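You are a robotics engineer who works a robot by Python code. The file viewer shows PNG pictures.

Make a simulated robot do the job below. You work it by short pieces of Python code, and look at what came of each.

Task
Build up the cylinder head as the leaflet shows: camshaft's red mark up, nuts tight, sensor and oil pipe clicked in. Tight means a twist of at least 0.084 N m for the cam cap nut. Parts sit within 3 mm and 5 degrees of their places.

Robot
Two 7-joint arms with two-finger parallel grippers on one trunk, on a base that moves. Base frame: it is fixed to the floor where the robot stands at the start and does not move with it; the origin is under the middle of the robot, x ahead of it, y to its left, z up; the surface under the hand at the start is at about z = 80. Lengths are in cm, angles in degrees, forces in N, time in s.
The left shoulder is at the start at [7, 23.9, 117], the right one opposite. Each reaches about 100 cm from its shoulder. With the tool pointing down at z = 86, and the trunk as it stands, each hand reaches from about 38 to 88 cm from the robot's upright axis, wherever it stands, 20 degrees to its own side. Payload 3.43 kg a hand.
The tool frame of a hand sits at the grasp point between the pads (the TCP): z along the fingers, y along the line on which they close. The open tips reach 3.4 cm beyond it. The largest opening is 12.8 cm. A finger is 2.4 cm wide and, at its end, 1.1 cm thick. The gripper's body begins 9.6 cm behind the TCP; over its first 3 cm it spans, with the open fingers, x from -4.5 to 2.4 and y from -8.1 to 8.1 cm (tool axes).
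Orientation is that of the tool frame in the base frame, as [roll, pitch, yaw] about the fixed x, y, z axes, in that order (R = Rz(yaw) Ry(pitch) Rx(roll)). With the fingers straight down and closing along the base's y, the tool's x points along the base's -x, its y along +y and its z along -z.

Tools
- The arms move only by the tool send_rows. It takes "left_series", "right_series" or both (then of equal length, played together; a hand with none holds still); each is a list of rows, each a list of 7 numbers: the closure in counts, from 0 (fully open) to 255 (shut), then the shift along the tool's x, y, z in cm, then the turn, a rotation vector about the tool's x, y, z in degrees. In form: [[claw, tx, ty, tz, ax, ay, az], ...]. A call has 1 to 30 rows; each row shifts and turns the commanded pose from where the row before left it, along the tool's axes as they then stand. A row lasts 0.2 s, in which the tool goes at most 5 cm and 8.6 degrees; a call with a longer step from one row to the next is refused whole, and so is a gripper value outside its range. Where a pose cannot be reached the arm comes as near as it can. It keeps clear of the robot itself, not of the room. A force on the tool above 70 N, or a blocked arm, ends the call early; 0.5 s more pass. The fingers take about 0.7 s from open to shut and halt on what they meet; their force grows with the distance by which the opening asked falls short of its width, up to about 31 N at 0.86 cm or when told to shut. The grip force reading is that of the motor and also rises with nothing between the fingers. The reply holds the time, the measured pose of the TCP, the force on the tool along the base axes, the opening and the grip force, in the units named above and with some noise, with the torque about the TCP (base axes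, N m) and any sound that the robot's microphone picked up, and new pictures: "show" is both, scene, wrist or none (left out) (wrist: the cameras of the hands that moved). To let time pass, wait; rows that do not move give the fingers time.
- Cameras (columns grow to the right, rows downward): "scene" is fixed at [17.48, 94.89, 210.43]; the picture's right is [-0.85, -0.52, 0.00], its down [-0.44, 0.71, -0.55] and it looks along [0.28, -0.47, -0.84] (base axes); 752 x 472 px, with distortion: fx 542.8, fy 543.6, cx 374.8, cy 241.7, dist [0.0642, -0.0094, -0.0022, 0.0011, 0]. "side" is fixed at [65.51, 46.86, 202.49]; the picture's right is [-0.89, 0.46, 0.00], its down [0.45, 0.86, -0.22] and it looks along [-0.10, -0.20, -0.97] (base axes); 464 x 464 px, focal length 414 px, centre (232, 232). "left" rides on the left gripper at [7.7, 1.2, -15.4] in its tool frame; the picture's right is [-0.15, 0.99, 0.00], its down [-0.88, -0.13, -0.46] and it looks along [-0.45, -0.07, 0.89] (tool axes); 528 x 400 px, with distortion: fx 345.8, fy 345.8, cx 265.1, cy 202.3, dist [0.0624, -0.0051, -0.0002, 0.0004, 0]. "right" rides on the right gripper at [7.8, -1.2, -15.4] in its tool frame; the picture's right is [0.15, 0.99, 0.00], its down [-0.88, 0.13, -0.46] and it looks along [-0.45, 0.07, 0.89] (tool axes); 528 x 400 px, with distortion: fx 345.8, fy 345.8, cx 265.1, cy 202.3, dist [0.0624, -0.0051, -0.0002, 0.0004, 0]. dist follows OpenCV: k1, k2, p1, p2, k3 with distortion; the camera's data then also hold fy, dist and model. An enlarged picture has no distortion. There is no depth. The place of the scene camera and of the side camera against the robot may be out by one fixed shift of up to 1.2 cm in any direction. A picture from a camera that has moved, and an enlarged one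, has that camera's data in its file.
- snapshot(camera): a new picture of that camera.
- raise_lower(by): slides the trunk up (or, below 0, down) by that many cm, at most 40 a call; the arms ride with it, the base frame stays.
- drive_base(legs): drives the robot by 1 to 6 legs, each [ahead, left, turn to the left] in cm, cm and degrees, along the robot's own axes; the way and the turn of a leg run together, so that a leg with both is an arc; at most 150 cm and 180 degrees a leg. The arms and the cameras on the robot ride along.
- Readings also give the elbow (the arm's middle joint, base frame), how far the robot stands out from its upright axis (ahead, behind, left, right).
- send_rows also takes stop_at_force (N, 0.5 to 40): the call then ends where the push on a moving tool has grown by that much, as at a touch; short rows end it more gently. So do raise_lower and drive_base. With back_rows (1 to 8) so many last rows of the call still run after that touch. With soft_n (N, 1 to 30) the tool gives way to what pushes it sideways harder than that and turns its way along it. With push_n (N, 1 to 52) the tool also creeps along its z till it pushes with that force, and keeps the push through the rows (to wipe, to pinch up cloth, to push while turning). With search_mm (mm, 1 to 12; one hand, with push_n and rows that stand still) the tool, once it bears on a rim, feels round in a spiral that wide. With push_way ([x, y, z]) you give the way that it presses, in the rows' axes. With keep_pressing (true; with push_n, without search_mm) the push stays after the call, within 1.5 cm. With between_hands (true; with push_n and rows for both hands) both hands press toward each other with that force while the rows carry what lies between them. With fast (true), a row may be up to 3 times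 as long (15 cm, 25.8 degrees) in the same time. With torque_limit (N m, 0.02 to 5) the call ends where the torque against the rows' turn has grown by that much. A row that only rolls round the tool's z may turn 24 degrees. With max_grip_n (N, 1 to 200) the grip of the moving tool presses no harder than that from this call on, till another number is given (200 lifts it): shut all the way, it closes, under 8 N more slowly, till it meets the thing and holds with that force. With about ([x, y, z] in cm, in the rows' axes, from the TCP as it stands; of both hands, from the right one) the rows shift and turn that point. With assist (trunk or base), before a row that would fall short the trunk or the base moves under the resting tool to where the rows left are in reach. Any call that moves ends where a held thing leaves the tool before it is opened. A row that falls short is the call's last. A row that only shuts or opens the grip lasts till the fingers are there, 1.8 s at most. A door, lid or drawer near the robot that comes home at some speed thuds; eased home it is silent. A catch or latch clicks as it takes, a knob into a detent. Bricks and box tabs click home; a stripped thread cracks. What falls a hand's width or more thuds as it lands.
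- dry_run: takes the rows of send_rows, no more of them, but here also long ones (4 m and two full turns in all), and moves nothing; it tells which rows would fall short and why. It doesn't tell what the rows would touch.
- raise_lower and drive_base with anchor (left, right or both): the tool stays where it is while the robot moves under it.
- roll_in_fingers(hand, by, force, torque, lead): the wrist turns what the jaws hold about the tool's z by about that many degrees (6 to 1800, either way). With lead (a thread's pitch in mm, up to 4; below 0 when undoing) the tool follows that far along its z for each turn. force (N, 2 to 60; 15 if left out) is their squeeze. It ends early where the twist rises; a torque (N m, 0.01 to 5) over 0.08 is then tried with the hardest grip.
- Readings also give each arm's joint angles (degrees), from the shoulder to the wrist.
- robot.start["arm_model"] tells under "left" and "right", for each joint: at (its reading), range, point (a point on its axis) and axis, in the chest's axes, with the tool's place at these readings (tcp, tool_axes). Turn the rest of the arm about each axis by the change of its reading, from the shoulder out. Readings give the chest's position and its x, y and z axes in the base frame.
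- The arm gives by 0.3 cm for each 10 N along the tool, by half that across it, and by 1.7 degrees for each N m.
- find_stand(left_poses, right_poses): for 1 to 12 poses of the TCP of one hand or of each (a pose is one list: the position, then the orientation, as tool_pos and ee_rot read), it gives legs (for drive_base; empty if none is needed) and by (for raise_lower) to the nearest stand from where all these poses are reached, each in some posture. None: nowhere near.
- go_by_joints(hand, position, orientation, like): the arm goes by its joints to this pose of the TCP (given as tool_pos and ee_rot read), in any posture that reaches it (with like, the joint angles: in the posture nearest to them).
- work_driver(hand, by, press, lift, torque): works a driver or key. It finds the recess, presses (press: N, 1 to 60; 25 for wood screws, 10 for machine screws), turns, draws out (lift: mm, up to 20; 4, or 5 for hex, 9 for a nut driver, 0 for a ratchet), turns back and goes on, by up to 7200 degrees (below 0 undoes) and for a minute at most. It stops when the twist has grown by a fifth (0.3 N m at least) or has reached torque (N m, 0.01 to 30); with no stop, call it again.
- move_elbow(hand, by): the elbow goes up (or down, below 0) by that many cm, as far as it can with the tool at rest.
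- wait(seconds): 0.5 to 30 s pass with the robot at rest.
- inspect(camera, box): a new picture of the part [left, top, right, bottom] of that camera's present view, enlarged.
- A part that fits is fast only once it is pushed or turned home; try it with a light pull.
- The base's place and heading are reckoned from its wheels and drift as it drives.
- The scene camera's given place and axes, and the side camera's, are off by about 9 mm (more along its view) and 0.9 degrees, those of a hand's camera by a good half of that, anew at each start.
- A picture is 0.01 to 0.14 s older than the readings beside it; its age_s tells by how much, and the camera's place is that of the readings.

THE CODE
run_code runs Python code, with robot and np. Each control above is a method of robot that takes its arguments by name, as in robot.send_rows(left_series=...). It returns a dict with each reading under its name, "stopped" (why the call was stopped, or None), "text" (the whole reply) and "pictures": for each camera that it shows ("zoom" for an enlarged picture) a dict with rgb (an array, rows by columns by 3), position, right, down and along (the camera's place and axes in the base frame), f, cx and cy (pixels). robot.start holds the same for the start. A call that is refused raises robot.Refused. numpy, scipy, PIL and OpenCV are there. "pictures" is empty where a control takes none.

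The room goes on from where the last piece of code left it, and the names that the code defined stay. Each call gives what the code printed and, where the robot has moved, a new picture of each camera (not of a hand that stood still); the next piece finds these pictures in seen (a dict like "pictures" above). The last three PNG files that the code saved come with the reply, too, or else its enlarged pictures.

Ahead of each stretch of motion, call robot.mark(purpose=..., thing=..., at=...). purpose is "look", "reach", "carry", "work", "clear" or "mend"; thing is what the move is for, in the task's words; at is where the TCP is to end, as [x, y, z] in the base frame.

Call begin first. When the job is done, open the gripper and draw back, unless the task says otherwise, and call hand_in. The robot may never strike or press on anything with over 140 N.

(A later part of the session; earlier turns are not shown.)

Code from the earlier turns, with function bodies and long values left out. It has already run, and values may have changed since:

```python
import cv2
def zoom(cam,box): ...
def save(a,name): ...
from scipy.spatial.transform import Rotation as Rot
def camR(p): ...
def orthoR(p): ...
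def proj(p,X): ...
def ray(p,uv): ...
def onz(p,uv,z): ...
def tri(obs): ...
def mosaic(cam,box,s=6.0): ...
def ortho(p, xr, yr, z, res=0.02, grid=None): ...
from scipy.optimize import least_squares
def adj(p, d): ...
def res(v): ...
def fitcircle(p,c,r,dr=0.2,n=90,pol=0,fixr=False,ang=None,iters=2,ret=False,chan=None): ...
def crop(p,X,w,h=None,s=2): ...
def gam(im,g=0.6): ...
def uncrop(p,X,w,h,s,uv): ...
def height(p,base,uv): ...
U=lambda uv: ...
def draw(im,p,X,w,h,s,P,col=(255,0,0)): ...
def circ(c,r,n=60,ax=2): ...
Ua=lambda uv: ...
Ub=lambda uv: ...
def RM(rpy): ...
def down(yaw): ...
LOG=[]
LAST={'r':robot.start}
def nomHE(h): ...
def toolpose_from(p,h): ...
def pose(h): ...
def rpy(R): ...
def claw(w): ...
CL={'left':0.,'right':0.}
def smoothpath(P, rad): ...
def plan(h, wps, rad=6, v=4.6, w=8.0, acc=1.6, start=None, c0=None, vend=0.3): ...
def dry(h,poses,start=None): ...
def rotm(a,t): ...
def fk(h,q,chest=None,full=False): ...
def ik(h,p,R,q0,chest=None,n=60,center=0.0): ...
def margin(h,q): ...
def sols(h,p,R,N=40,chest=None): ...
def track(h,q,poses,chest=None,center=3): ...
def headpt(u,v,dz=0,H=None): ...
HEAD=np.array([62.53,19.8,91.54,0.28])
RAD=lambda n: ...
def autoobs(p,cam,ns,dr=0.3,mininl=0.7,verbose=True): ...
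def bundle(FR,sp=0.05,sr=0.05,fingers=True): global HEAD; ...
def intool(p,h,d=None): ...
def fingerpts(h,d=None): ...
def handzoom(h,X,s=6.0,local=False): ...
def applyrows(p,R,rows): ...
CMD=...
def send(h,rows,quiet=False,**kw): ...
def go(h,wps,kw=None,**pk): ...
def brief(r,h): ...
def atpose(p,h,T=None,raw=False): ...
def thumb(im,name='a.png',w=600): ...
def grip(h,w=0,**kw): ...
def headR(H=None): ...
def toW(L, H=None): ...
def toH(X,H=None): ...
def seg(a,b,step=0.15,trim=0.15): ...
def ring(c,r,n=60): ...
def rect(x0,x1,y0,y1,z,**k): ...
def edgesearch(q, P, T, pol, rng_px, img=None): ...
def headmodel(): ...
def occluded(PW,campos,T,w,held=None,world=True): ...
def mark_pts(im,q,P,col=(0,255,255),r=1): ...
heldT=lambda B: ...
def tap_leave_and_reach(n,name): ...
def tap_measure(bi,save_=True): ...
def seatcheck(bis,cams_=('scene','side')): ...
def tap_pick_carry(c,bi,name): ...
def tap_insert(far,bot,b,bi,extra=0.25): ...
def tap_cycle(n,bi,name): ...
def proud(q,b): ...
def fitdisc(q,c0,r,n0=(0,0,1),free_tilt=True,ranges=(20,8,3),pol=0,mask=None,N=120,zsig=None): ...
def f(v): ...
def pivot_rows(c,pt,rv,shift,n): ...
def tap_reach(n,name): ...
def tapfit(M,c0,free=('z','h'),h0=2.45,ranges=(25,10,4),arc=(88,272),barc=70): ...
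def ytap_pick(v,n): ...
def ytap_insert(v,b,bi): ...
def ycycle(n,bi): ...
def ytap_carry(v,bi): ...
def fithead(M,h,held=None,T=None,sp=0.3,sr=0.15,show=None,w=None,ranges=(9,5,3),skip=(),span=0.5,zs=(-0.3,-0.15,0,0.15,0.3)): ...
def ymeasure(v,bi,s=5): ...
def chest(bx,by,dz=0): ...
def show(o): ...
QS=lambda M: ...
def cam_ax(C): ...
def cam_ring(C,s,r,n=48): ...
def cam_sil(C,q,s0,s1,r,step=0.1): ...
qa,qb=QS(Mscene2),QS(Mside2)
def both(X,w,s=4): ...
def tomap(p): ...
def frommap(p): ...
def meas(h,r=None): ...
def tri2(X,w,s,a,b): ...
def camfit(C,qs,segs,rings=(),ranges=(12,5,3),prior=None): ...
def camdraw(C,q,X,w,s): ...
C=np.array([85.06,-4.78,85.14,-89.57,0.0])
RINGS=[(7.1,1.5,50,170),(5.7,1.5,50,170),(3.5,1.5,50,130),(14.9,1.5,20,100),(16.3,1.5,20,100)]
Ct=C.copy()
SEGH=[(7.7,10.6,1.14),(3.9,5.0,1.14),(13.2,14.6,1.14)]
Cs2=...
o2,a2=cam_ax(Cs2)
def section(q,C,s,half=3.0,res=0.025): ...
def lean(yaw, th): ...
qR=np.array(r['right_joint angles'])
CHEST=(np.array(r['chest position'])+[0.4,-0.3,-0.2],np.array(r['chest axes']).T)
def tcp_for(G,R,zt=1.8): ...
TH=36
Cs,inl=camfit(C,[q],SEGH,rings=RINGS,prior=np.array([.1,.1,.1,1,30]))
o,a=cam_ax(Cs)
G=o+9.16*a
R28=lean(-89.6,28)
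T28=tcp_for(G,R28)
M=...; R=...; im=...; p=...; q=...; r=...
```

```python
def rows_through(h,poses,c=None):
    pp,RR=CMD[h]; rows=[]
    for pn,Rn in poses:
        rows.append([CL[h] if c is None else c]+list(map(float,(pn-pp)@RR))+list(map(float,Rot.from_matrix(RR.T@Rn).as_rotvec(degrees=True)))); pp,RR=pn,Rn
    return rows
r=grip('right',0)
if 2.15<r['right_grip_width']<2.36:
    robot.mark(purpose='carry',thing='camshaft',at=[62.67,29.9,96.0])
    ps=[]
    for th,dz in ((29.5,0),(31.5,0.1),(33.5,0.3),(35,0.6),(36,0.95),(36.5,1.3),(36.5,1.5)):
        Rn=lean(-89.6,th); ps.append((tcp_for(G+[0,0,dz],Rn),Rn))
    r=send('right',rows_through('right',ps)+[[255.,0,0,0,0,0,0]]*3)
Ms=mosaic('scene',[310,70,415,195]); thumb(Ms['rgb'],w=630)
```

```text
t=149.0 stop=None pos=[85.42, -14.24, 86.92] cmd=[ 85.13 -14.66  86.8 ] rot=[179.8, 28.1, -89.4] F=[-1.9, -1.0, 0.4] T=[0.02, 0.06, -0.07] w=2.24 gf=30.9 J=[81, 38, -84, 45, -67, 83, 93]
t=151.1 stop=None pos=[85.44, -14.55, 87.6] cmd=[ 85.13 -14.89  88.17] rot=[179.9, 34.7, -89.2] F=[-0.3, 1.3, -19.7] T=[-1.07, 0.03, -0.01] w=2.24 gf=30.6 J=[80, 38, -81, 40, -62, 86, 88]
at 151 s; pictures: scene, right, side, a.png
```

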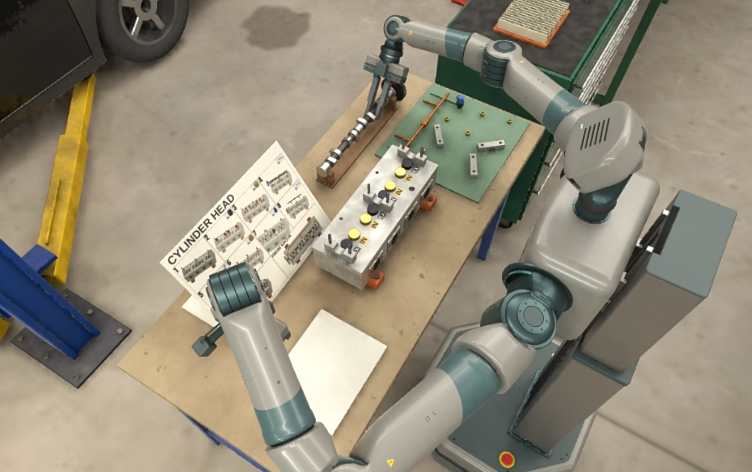

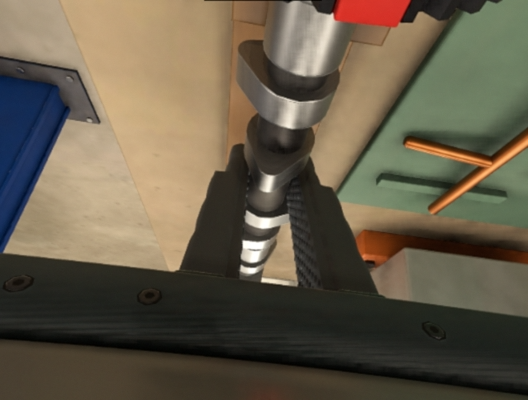

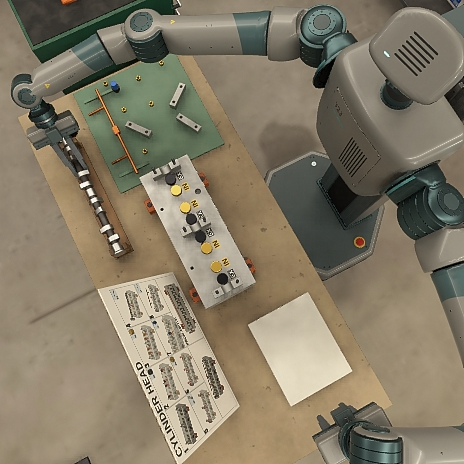

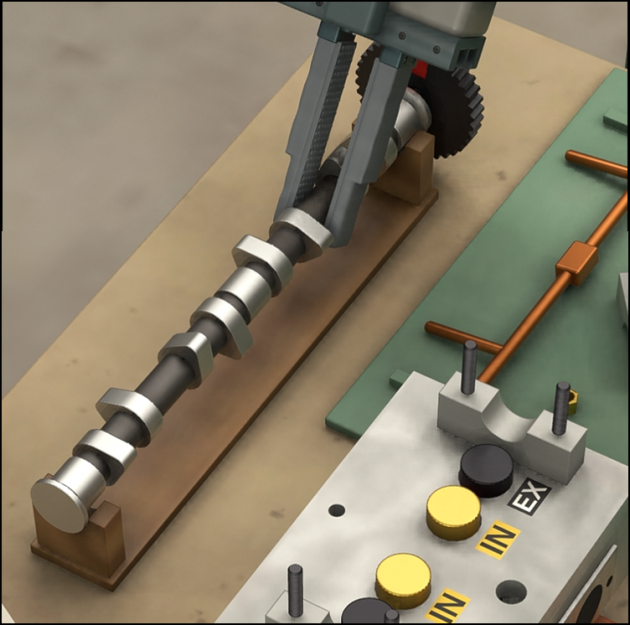

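```python
def cam_state(C0,box_scene,box_side,segs,rings,ranges=(16,7,3)):
    A=QS(mosaic('scene',box_scene)); B=QS(mosaic('side',box_side))
    Cn,inl=camfit(C0,[A,B],segs,rings=rings,ranges=ranges); return Cn,inl,A,B
H1=zoom('right',[215,20,350,290])
r=robot.wait(seconds=2.0); LOG.append(r); LAST['r']=r; brief(r,'right')
H2=zoom('right',[215,20,350,290])
g=lambda z:cv2.cvtColor(z['rgb'],cv2.COLOR_RGB2GRAY).astype(np.float32)
print('shift px',cv2.phaseCorrelate(g(H1)[20:130,240:310],g(H2)[20:130,240:310]),H1['f'])
SEGF=[(-10.6,-7.6,1.14),(-14.4,-13.0,1.14),(-1.0,1.0,1.4),(-19.2,-17.6,1.4)]
C0=C+np.array([0,0,1.3,0,-1.5])
Cn,inl,A,B=cam_state(C0,[310,70,415,195],[40,110,140,265],SEGF,[(-20.2,1.9,190,350),(-1.2,1.4,30,150),(1.2,1.4,30,150)]); print(Cn,inl)
def camdraw(C,q,X,w,s):
    im=gam(crop(q,X,w,w,s)).copy()
    for ss,r_ in [(-20.2,1.9),(-17.2,1.4),(-1.2,1.4),(1.2,1.4),(17.2,1.4),(20.2,1.9),(21.4,4.45),(22.8,4.45)]: draw(im,q,X,w,w,s,cam_ring(C,ss,r_))
    return im
o,a=cam_ax(Cn)
save(np.vstack([np.hstack([camdraw(Cn,q,o+a*ss,w,400/w) for ss,w in ((-18.5,125),(0,125),(20.5,200))]) for q in (A,B)]),'a.png')
p,R=meas('right'); print(p,rpy(R),'centre in tool',(o-p)@R,'axis',a@R)
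```

```text
t=153.1 stop=None pos=[85.46, -14.54, 87.61] cmd=[ 85.13 -14.89  88.17] rot=[179.9, 34.7, -89.2] F=[-0.5, -1.4, -20.1] T=[-1.09, -0.01, 0.0] w=2.24 gf=31.1 J=[80, 38, -81, 40, -62, 86, 88]
shift px ((0.02571810789618212, 0.11345257362982863), 0.9713453897999392) 517.8
[ 85.26  -4.94  85.85 -89.5   -1.18] 0.8823529411764706
[ 85.26 -14.92  87.61] [179.92  34.75 -89.34] centre in tool [-7.19 -0.13  7.13] axis [ 0.83  0.   -0.55]
at 153 s; pictures: scene, side, a.png
```

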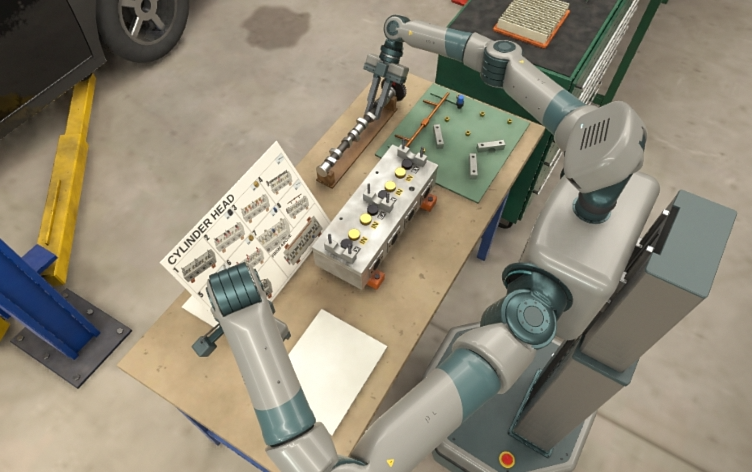

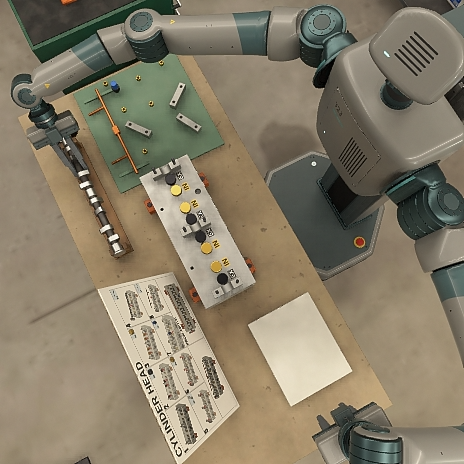

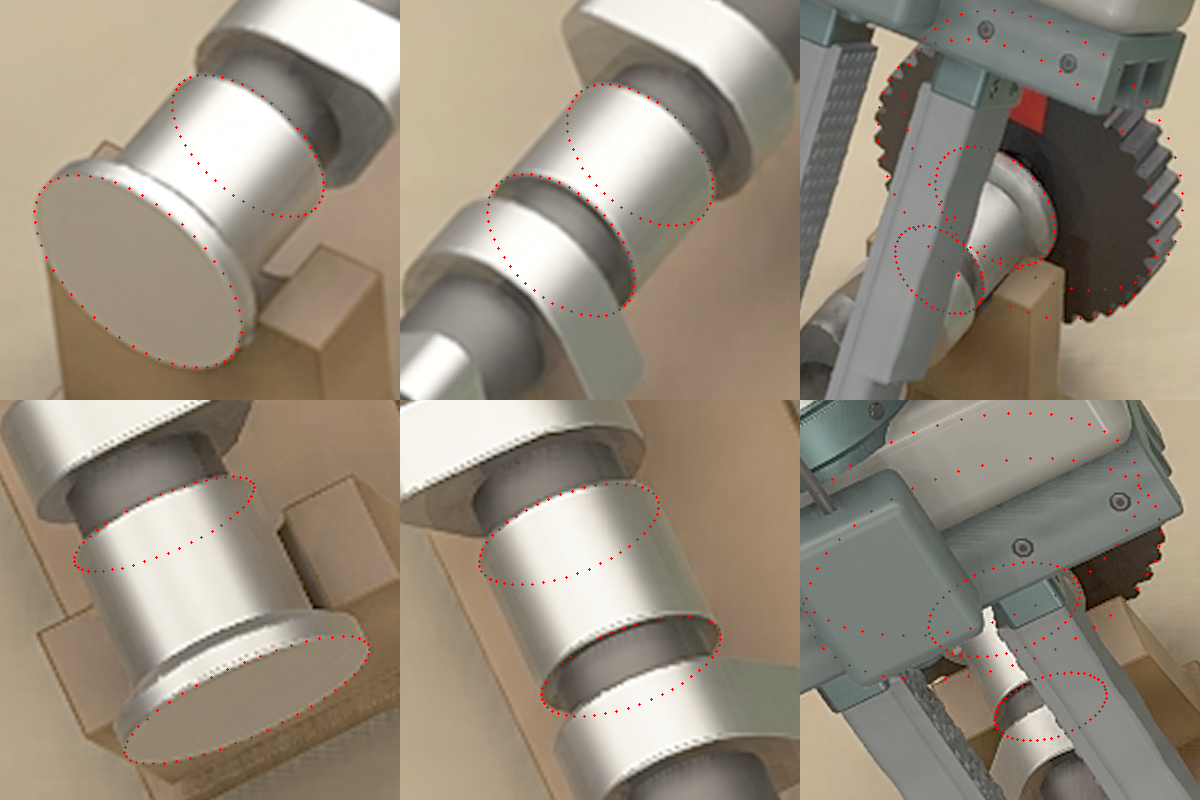

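```python
CT=np.array([-7.19,-0.03,7.13]); AT=np.array([0.8335,0,-0.5525]); LEAN=35.35
def shaft_pts(p,Rcmd):
    R=Rcmd@Rot.from_euler('y',1.8,degrees=True).as_matrix(); p=p-[0,0,0.55]
    s=np.r_[np.arange(-20,21,1.0),21.5,22.8]; rad=np.r_[np.full(41,2.3),4.5,4.5]
    return p+R@CT+s[:,None]*(R@AT),rad
def clear(p,R):
    P,rad=shaft_pts(p,R); A=toH(P)
    dh=np.linalg.norm(np.maximum(np.c_[abs(A[:,0])-4.2,abs(A[:,1])-19.4,A[:,2]-6.7],0),axis=1)-rad
    n=np.array([-(106.3-80.1),0,89.5-74.2]); n/=np.linalg.norm(n); t=np.array([89.5-74.2,0,106.3-80.1]); L=np.linalg.norm(t); t/=L; Q_=P-[74.2,25.7,80.1]
    dl=np.linalg.norm(np.c_[Q_@n,np.maximum(0,np.maximum(Q_@t-L,-Q_@t)),np.maximum(0,-Q_[:,1])],axis=1)-rad
    return round(dh.min(),1),round(dl.min(),1),round(P[:,0].min())
def tcp_centre(Cw,yaw,th=LEAN):
    Rc=lean(yaw,th); R=Rc@Rot.from_euler('y',1.8,degrees=True).as_matrix(); return np.array(Cw,float)-R@CT+[0,0,0.55],Rc
Thov=tcp_centre(headpt(0,0,9.3),90+HEAD[3]); print(Thov[0])
p0=CMD['right'][0]
W1=[([p0[0]-0.1,p0[1],95],lean(-89.6,LEAN)),([80,-14,105],lean(-86,LEAN))]
rows1,P1,R1=plan('right',W1,rad=4,v=3.2,acc=1.0,start=CMD['right'])
W2=[([69,-11,109],lean(-58,LEAN)),([61,-2,109.5],lean(-15,LEAN)),([59,13,109.5],lean(35,LEAN)),([62,27,108],lean(82,LEAN)),([Thov[0][0],Thov[0][1],105.5],Thov[1]),(Thov[0],Thov[1])]
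rows2,P2,R2=plan('right',W2,rad=[6,7,7,3,1.5],v=4.0,w=7.6,acc=1.3,start=(P1[-1],R1[-1]))
print(len(rows1),len(rows2))
print([clear(p,R) for p,R in zip(np.r_[P1,P2[1:]],np.r_[R1,R2[1:]])])
allr=np.r_[P1,P2[1:]]; allR=np.r_[R1,R2[1:]]; idx=list(range(2,len(allr)-1,2))+[len(allr)-1]
Tseat=tcp_centre(headpt(0,0,2.85),90+HEAD[3])
print(dry('right',[(allr[i],allR[i]) for i in idx]+[Tseat],start=CMD['right'])['text'])
```

```text
[ 62.68  29.78 103.46]
9 28
[(np.float64(15.7), np.float64(10.0), 85), (np.float64(15.6), np.float64(9.8), 85), (np.float64(15.6), np.float64(9.5), 85), (np.float64(15.4), np.float64(8.9), 85), (np.float64(14.5), np.float64(8.3), 84), (np.float64(12.7), np.float64(8.1), 82), (np.float64(11.1), np.float64(8.7), 80), (np.float64(10.1), np.float64(9.4), 79), (np.float64(9.6), np.float64(10.1), 78), (np.float64(9.4), np.float64(10.4), 78), (np.float64(8.1), np.float64(11.3), 76), (np.float64(5.3), np.float64(13.8), 73), (np.float64(3.6), np.float64(18.4), 67), (np.float64(4.5), np.float64(24.1), 61), (np.float64(5.3), np.float64(29.2), 55), (np.float64(5.7), np.float64(32.7), 50), (np.float64(6.0), np.float64(34.9), 45), (np.float64(6.3), np.float64(36.0), 41), (np.float64(6.4), np.float64(34.5), 38), (np.float64(6.4), np.float64(31.8), 35), (np.float64(6.3), np.float64(28.8), 33), (np.float64(5.8), np.float64(25.8), 31), (np.float64(5.5), np.float64(22.8), 31), (np.float64(5.3), np.float64(20.0), 30), (np.float64(5.0), np.float64(17.4), 31), (np.float64(4.8), np.float64(15.3), 32), (np.float64(4.5), np.float64(13.9), 33), (np.float64(4.2), np.float64(13.3), 35), (np.float64(3.9), np.float64(13.4), 38), (np.float64(3.6), np.float64(14.0), 41), (np.float64(3.4), np.float64(14.7), 45), (np.float64(3.2), np.float64(15.4), 49), (np.float64(2.9), np.float64(16.2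), 53), (np.float64(2.6), np.float64(17.2), 57), (np.float64(1.6), np.float64(17.2), 60), (np.float64(0.6), np.float64(17.2), 62), (np.float64(-0.6), np.float64(16.4), 63), (np.float64(-1.2), np.float64(16.1), 63)]
every row is in reach
at 153 s; pictures: scene, side
```

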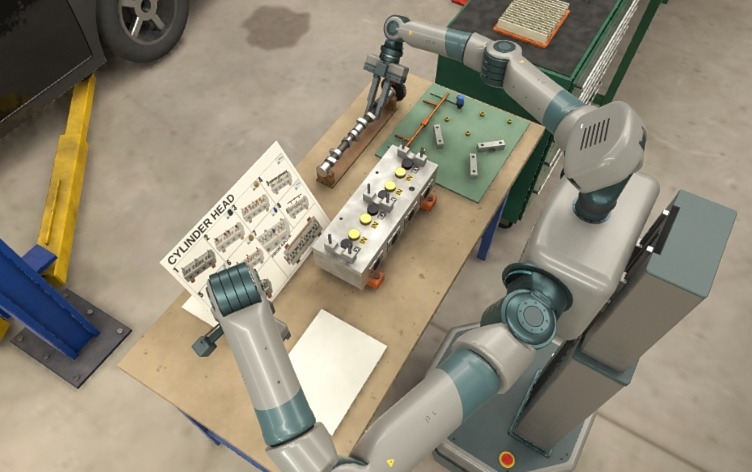

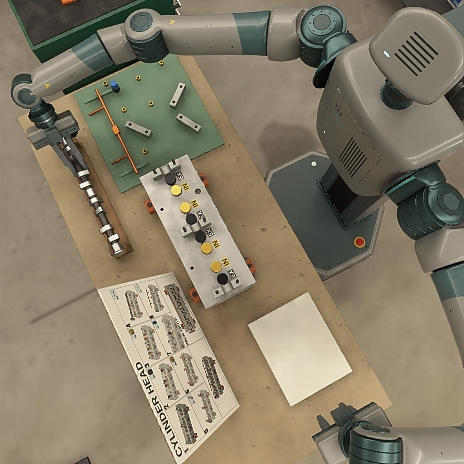

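```python
W2=[([73,-12,107.5],lean(-60,LEAN)),([69,-3,108],lean(-15,LEAN)),([66,11,108.5],lean(35,LEAN)),([63.5,26,108],lean(82,LEAN)),([Thov[0][0],Thov[0][1],105.8],Thov[1]),(Thov[0],Thov[1])]
rows2,P2,R2=plan('right',W2,rad=[6,7,7,3,1.5],v=4.0,w=7.6,acc=1.3,start=(P1[-1],R1[-1])); print(len(rows2))
def segdist(P,a,b):
    t=np.clip((P-a)@(b-a)/((b-a)@(b-a)),0,1); return np.linalg.norm(P-a-t[:,None]*(b-a),axis=1)
q=np.array(LAST['r']['right_joint angles']); out=[]
for p,R in zip(np.r_[P1,P2[1:]],np.r_[R1,R2[1:]]):
    q,e=ik('right',p,R,q,n=12,center=0); pts=fk('right',q,full=True)[2]; P,rad=shaft_pts(p,R)
    out.append((*map(float,clear(p,R)[:2]),round(float((segdist(P,pts[1],pts[3])-rad).min())),round(float(pts[3][2]))))
print(out[8:])
allr=np.r_[P1,P2[1:]]; allR=np.r_[R1,R2[1:]]; idx=list(range(2,len(allr)-1,2))+[len(allr)-1]
print(dry('right',[(allr[i],allR[i]) for i in idx]+[Tseat],start=CMD['right'])['text'])
```

```text
28
[(9.6, 10.1, 32, 118), (9.4, 10.4, 32, 118), (8.2, 11.2, 32, 118), (5.7, 13.4, 32, 118), (3.2, 17.2, 32, 118), (3.6, 21.8, 31, 119), (4.1, 26.1, 31, 119), (4.3, 29.3, 31, 119), (4.5, 31.6, 30, 119), (4.6, 32.8, 29, 120), (4.7, 32.9, 26, 121), (4.8, 30.5, 23, 122), (4.8, 27.4, 20, 124), (4.9, 24.2, 18, 125), (5.0, 20.9, 17, 126), (5.1, 17.6, 16, 127), (5.1, 14.5, 15, 128), (5.2, 11.7, 15, 129), (5.2, 9.6, 15, 130), (5.2, 8.4, 16, 131), (5.2, 8.3, 17, 131), (4.7, 9.4, 19, 132), (3.8, 10.9, 20, 132), (3.1, 12.5, 22, 132), (2.7, 14.1, 23, 132), (2.5, 15.7, 24, 132), (1.6, 16.6, 25, 131), (0.6, 17.1, 26, 131), (-0.6, 16.4, 27, 130), (-1.2, 16.1, 27, 129)]
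every row is in reach
at 153 s; pictures: scene, side
```

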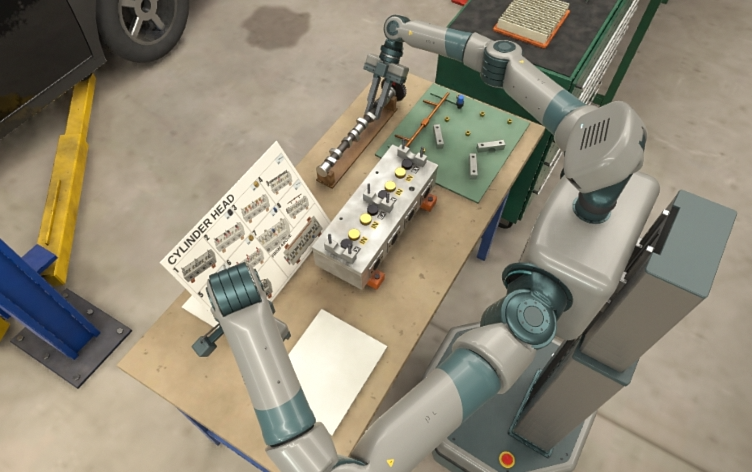

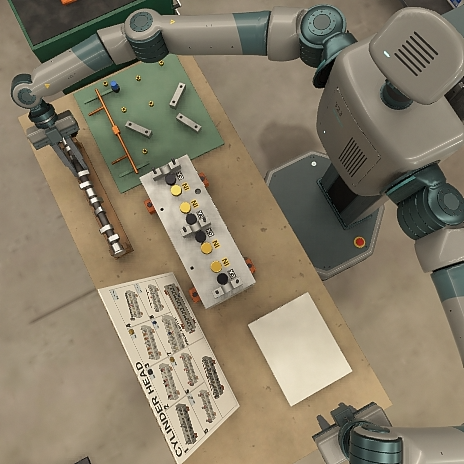

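```python
robot.mark(purpose='carry',thing='camshaft',at=Tseat[0].tolist())
r=send('right',rows1)
if not r['stopped'] and abs(r['right_grip_width']-2.24)<0.08 and r['right_ft_force'][2]<-17 and abs(r['right_wrist_torque'][0])>0.9:
    r=send('right',rows2)
Ms=mosaic('scene',[325,130,435,270]); thumb(Ms['rgb'],w=660)
```

```text
t=156.7 stop=None pos=[80.12, -13.57, 105.07] cmd=[ 80. -14. 105.] rot=[179.9, 35.7, -85.8] F=[-0.2, -0.1, -20.4] T=[-1.09, -0.08, -0.02] w=2.23 gf=31.0 J=[92, 47, -78, 60, -60, 95, 103]
t=163.4 stop=None pos=[62.79, 30.55, 103.59] cmd=[ 62.68  29.78 103.46] rot=[-179.6, 34.8, 90.8] F=[0.2, 0.5, -21.1] T=[1.07, 0.02, 0.0] w=2.24 gf=31.0 J=[117, -16, -115, 75, -61, 103, -12]
at 163 s; pictures: scene, right, side, a.png
```

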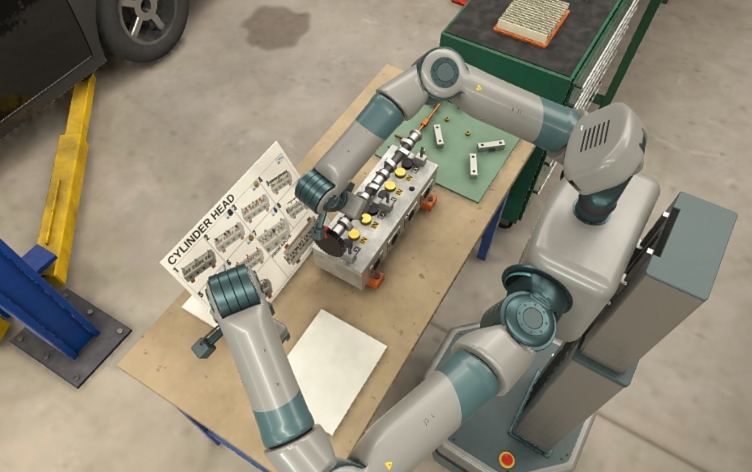

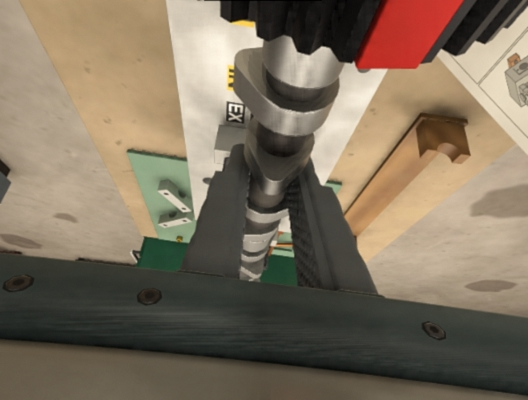

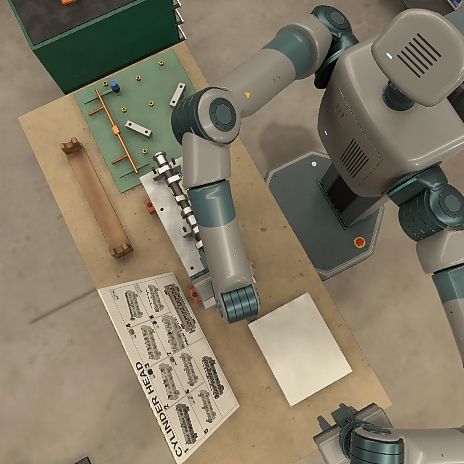

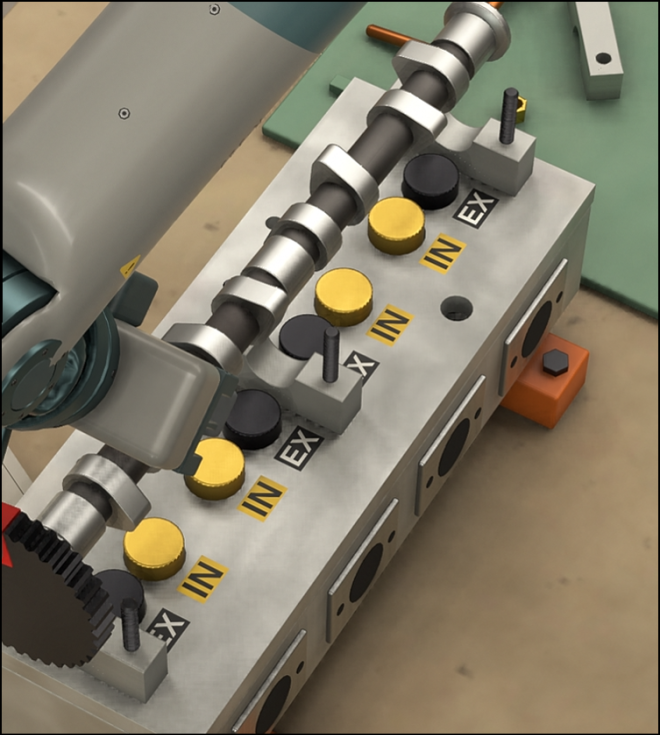

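```python
A=QS(mosaic('scene',[305,120,435,270])); B=QS(mosaic('side',[140,140,260,320]))
C0=np.r_[headpt(0,0,8.8),90.5,3.0]
def camdraw(C,q,X,w,s):
    im=gam(crop(q,X,w,w,s)).copy()
    for ss,r_ in [(-20.2,1.9),(-17.2,1.4),(-1.2,1.4),(1.2,1.4),(17.2,1.4),(20.2,1.9),(21.4,4.45),(22.8,4.45)]: draw(im,q,X,w,w,s,cam_ring(C,ss,r_))
    return im
def camshow(Cn,name='a.png'):
    o,a=cam_ax(Cn)
    save(np.vstack([np.hstack([camdraw(Cn,q,o+a*ss,w,500/w) for ss,w in ((-18.0,140),(0,140),(20.5,260))]) for q in (A,B)]),name)
camshow(C0)
```

```text
at 163 s; pictures: a.png
```

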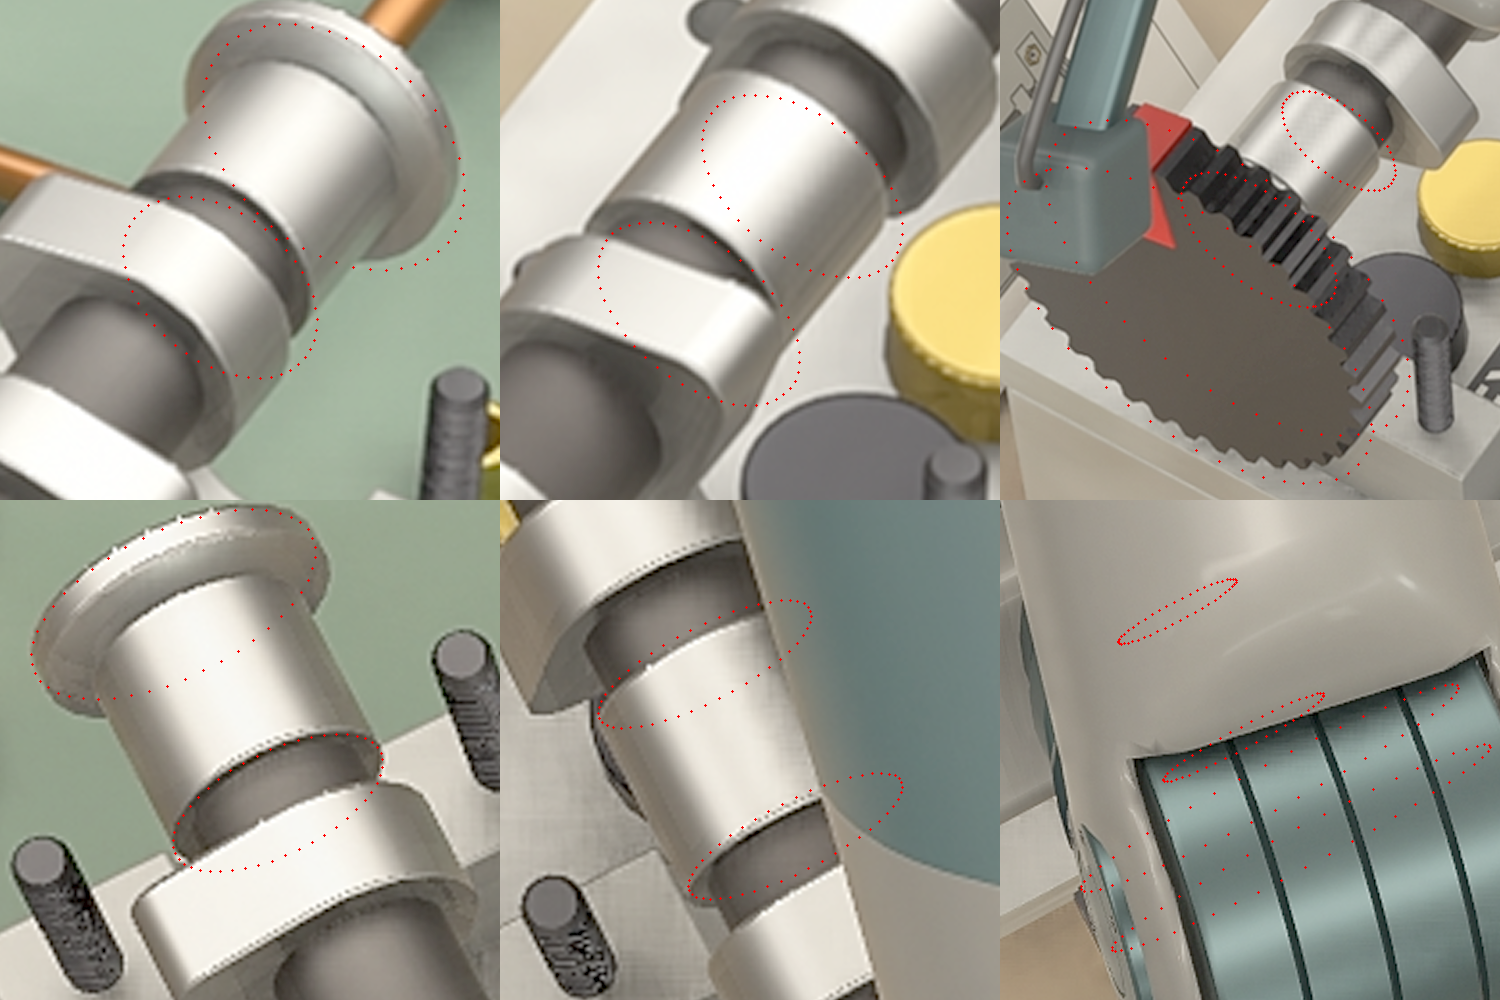

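```python
def camfit2(C,views,ranges=(10,5,3),prior=0.1):
    C=np.array(C,float); C0=C.copy()
    def model(C,q,segs,rings):
        P=[];T=[]
        for sg in segs:
            p,t=cam_sil(C,q,*sg[:3]); k=len(p)//2; sl=slice(None) if len(sg)<4 else (slice(0,k) if sg[3]==0 else slice(k,None)); P.append(p[sl]);T.append(t[sl])
        for s,r,a0,a1 in rings:
            R=cam_ring(C,s,r,120); t=np.roll(R,-1,0)-np.roll(R,1,0); k=np.arange(int(a0/3),int(a1/3))%120; P.append(R[k]); T.append(t[k]/np.linalg.norm(t[k],axis=1)[:,None])
        return np.vstack(P),np.vstack(T)
    for rg in ranges:
        D=[]
        for q,sg,ri in views:
            P,T=model(C,q,sg,ri); E,n,ok,g=edgesearch(q,P,T,np.zeros(len(P)),rg); D.append((E,n,ok))
        f=lambda C:np.concatenate([((proj(q,model(C,q,sg,ri)[0][ok])-E[ok])*n[ok]).sum(1) for (q,sg,ri),(E,n,ok) in zip(views,D)]+[(C-C0)*prior])
        s=least_squares(f,C,loss='cauchy',f_scale=max(0.7,rg/6)); C=s.x
    return C,np.mean(abs(s.fun)<1)
VA=lambda A:(A,[(-10.9,-8.2,1.14),(-19.2,-17.6,1.4),(-1.0,0.9,1.4),(17.4,18.3,1.4),(13.0,14.0,1.14)],[(-17.2,1.4,60,170),(-1.2,1.4,60,170),(1.2,1.4,60,170),(17.2,1.4,60,170)])
VB=lambda B:(B,[(-10.9,-7.8,1.14),(-19.2,-17.6,1.4),(-14.6,-13,1.14)],[(-17.2,1.4,30,150),(1.2,1.4,20,100),(-1.2,1.4,20,90)])
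Cn,inl=camfit2(C0+[0,0.15,0.7,0,0],[VA(A),VB(B)]); print(Cn,inl,toH(Cn[:3]),Cn[3]-90-HEAD[3]); camshow(Cn)
p,R=meas('right'); o,a=cam_ax(Cn); print('centre in tool',(o-p)@R,'axis',a@R,np.degrees(np.arctan2(-(a@R)[2],(a@R)[0])))
def onplane(q,uv,o,n):
    d=ray(q,uv); return q['position']+d*((o-q['position'])@n/(d@n))[:,None]
Xc=o+a*20.5; w=260; s=500/260
for uv in [(1166,181),(1150,170),(1173,247),(1146,236)]:
    X=onplane(A,uncrop(A,cam_ax(C0)[0]+cam_ax(C0)[1]*20.5,w,w,s,(uv[0]-1000,uv[1])),o+22.8*a,a)[0]-o-22.8*a; print(X)
Hm=mosaic('right',[200,0,480,200],s=3); thumb(gam(Hm['rgb']),'b.png',w=840)
```

```text
[ 62.82  20.13 101.1   90.19   2.75] 0.9108159392789373 [0.08 0.28 9.46] -0.30987625665597174
centre in tool [-6.88  0.04  7.82] axis [ 0.79  0.   -0.61] 37.56255993740664
[-0.21 -0.23  4.87]
[ 0.17 -0.24  4.96]
[-0.25 -0.13  2.68]
[ 0.41 -0.12  2.56]
at 163 s; pictures: a.png, b.png
```

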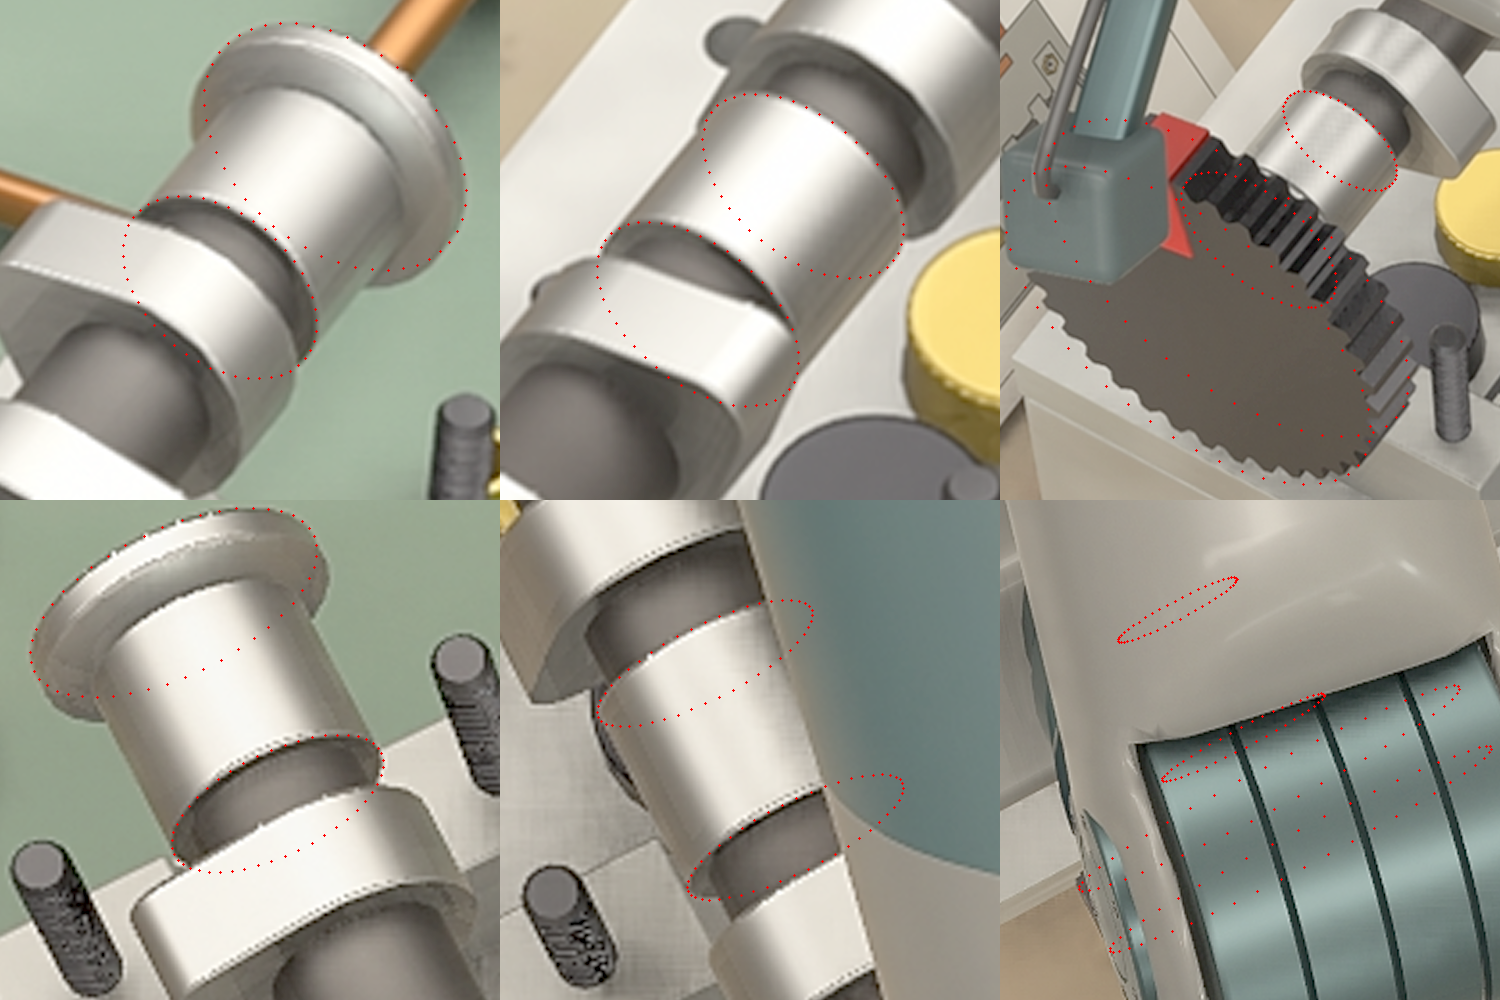

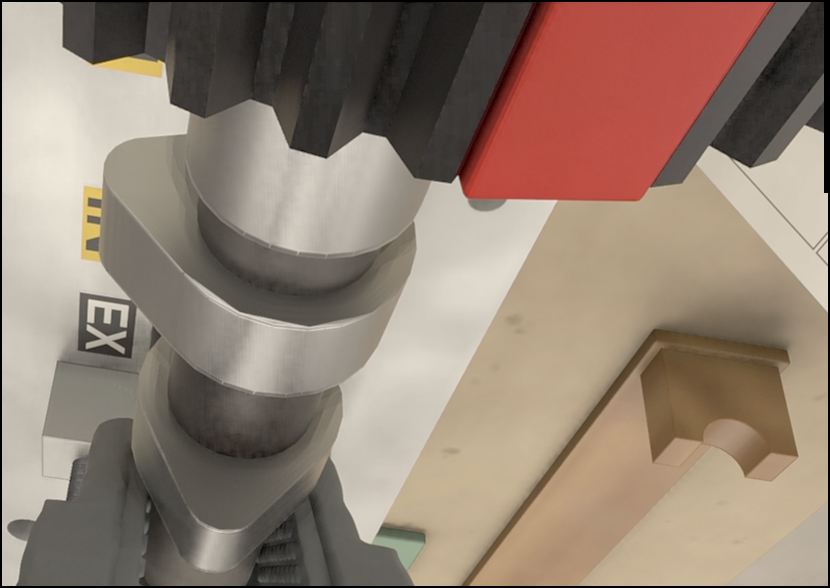

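```python
print(Hm['rgb'].shape)
k=Hm['rgb'].shape[1]/831 if Hm['rgb'].shape[1]>840 else 1.0
qt=intool(Hm,'right'); oT=(o-p)@R; aT=a@R; oT[1]=-0.02; up=np.cross(aT,[0,1,0]); up*=-np.sign(up[2]); print(up)
im=gam(Hm['rgb']).copy()
def ringT(oT,aT,s,r_,n=60):
    th=np.linspace(0,2*np.pi,n,endpoint=False); e1=np.cross(up,aT); return oT+s*aT+r_*(np.outer(np.cos(th),e1)+np.outer(np.sin(th),up))
for ss,r_ in ((17.2,1.4),(16.3,1.5),(14.9,1.5),(21.35,4.5)): mark_pts(im,qt,ringT(oT,aT,ss,r_),(0,255,0))
save(im,'a.png')
for s_ in (21.2,21.35,21.5):
    X=onplane(qt,np.array([(464,197),(641,200)])*k,oT+s_*aT,aT)-oT-s_*aT
    yy=X[:,1]; zz=X@up; print(s_,yy,zz,'width',np.linalg.norm(X[0]-X[1]),'roll by centre',np.degrees(np.arctan2(yy.mean(),zz.mean())),'by edge',np.degrees(np.arctan2(zz[0]-zz[1],yy[1]-yy[0])))
print('tool y in world',R[:,1],'up in world',R@up)
```

```text
(588, 830, 3)
[-0.61  0.   -0.79]
21.2 [0.28 1.4 ] [4.86 4.63] width 1.1452024716125737 roll by centre 10.038908589035646 by edge 11.450266559006716
21.35 [0.22 1.3 ] [5.03 4.81] width 1.1058764201213558 roll by centre 8.812089547914606 by edge 11.450266559006806
21.5 [0.16 1.21] [5.2  4.99] width 1.06655036863014 roll by centre 7.661293859623016 by edge 11.450266559006831
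tool y in world [ 1.    0.01 -0.  ] up in world [ 0.   -0.05  1.  ]
at 163 s; pictures: a.png
```

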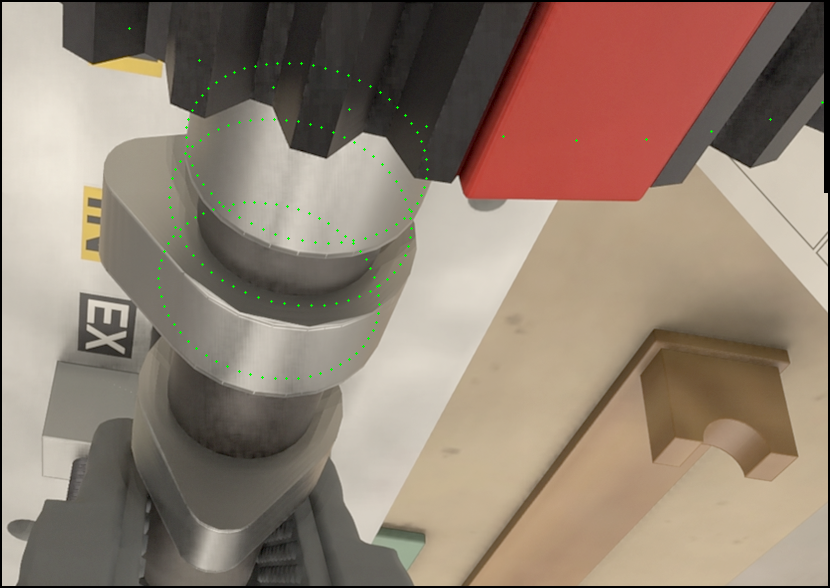

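```python
Tm=(p+np.array([0,0.25,0.0]),R); qh=atpose(Hm,'right',Tm)
Ch,inl=camfit2(Cn,[(qh,[(17.4,18.6,1.4)],[(17.2,1.4,20,160),(16.3,1.5,20,110),(14.9,1.5,30,110),(12.7,1.5,-20,20)])],ranges=(20,8,3),prior=np.array([1,1,1,30,30])); print(Ch-Cn,inl)
oh,ah=cam_ax(Ch); e1=np.cross(ah,[0,0,1.]); e1/=np.linalg.norm(e1); e2=np.cross(e1,ah)
def ang(q,uv,s_,o_=None):
    o_=oh if o_ is None else o_; X=onplane(q,uv,o_+s_*ah,ah)-o_-s_*ah; return np.c_[X@e1,X@e2]
for s_ in (21.1,21.3): X=ang(qh,[(464,197),(641,200)],s_); print('mark',s_,X.ravel(),np.degrees(np.arctan2(*X.mean(0))))
X=ang(qh,[(222,530)],12.7); print('nose12 now',X,np.degrees(np.arctan2(*X[0])))
# the same nose in the cradle (hand picture taken before the slanted grip)
qm=atpose(M,'right',(T28,R28)); Cm,inl=camfit2(Cs,[(qm,[(17.4,18.6,1.4)],[(17.2,1.4,20,160),(16.3,1.5,20,110),(14.9,1.5,30,110),(7.1,1.5,70,170)])],ranges=(25,8,3),prior=np.array([1,1,1,30,30])); print(Cm-Cs,inl)
om,am=cam_ax(Cm); f1=np.cross(am,[0,0,1.]); X=onplane(qm,np.array([(243,519)])*M['rgb'].shape[1]/500,om+12.7*am,am)[0]-om-12.7*am; print('nose12 cradle',X@f1,X[2],np.degrees(np.arctan2(X@f1,X[2])))
g=np.arange(-5.5,5.5,0.015); X_,Z_=np.meshgrid(g,-g); o,a=cam_ax(Cn)
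P=o+22.7*a+X_[...,None]*e1+Z_[...,None]*e2; uv=proj(A,P.reshape(-1,3)).astype(np.float32).reshape(X_.shape+(2,)); im=gam(cv2.remap(A['rgb'],uv[...,0],uv[...,1],cv2.INTER_CUBIC)).copy(); c=len(g)//2
cv2.circle(im,(c,c),int(4.45/0.015),(0,255,0),1); cv2.line(im,(c,0),(c,2*c),(0,255,0),1); save(im,'a.png')
```

```text
[-0.07  0.56  0.52 -0.    0.  ] 0.423728813559322
mark 21.1 [0.22 4.63 1.28 4.41] 9.413197810855351
mark 21.3 [0.14 4.85 1.15 4.64] 7.751980228408099
nose12 now [[-0.12  2.26]] -3.0691566805906336
[ 0.04 -0.26  0.03 -0.56  1.48] 0.4148148148148148
nose12 cradle -0.5437505449428965 2.262056634616451 -13.51625516259001
at 163 s; pictures: a.png
```

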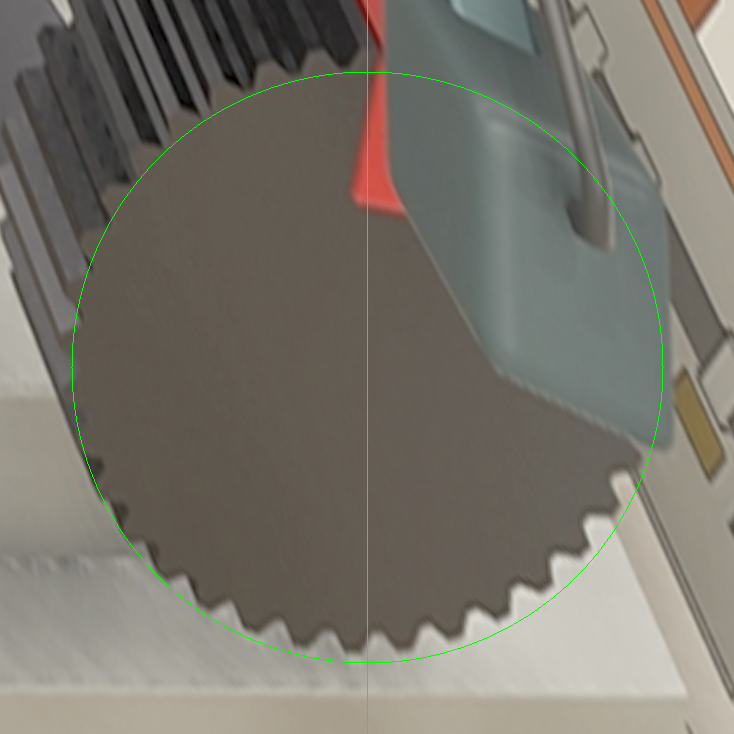

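```python
def cam_move(Cn,roll,zt,n,prof=None):
    o,a=cam_ax(Cn); at=headR()@np.array([0,1.,0])
    ax=np.cross(a,at); Ra=Rot.from_rotvec(ax/np.linalg.norm(ax)*np.arcsin(np.linalg.norm(ax))); Rw=Rot.from_rotvec(at*np.radians(-roll))*Ra
    tgt=headpt(0,0,zt); p0,R0=CMD['right']; ps=[]
    for i in range(1,n+1):
        t=i/n; s=t*t*(3-2*t); tr=min(1,t*1.4); tr=tr*tr*(3-2*tr); Rt=Rot.from_rotvec(Rw.as_rotvec()*tr).as_matrix()
        oc=o+np.r_[(tgt-o)[:2]*tr,(tgt-o)[2]*s]; ps.append((oc+Rt@(p0-o),Rt@R0))
    return ps
ps=cam_move(Cn,10.5,5.4,8)
print(ps[-1][0],rpy(ps[-1][1])); t=dry('right',ps+[(ps[-1][0]-[0,0,3.2],ps[-1][1])],start=CMD['right'])['text']; print(t)
if t.startswith('every'):
    r=send('right',rows_through('right',ps))
    A=QS(mosaic('scene',[305,120,435,275])); B=QS(mosaic('side',[140,140,260,320]))
    Cn,inl=camfit2(np.r_[headpt(0,0,5.4),90.5,0],[VA(A),VB(B)],ranges=(14,7,3)); print(Cn,inl,toH(Cn[:3]),Cn[3]-90-HEAD[3]); camshow(Cn)
```

```text
[62.2  29.6  98.89] [166.75  37.4   82.67]
every row is in reach
t=165.8 stop=None pos=[62.32, 30.24, 99.11] cmd=[62.2  29.6  98.89] rot=[167.3, 37.0, 83.3] F=[0.3, 0.4, -20.7] T=[1.08, 0.1, 0.02] w=2.24 gf=30.8 J=[116, -19, -120, 82, -67, 97, -1]
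[62.66 19.81 97.1  90.63 -0.23] 0.8656429942418427 [-0.08 -0.04  5.46] 0.1294243567073291
at 166 s; pictures: scene, right, side, a.png
```

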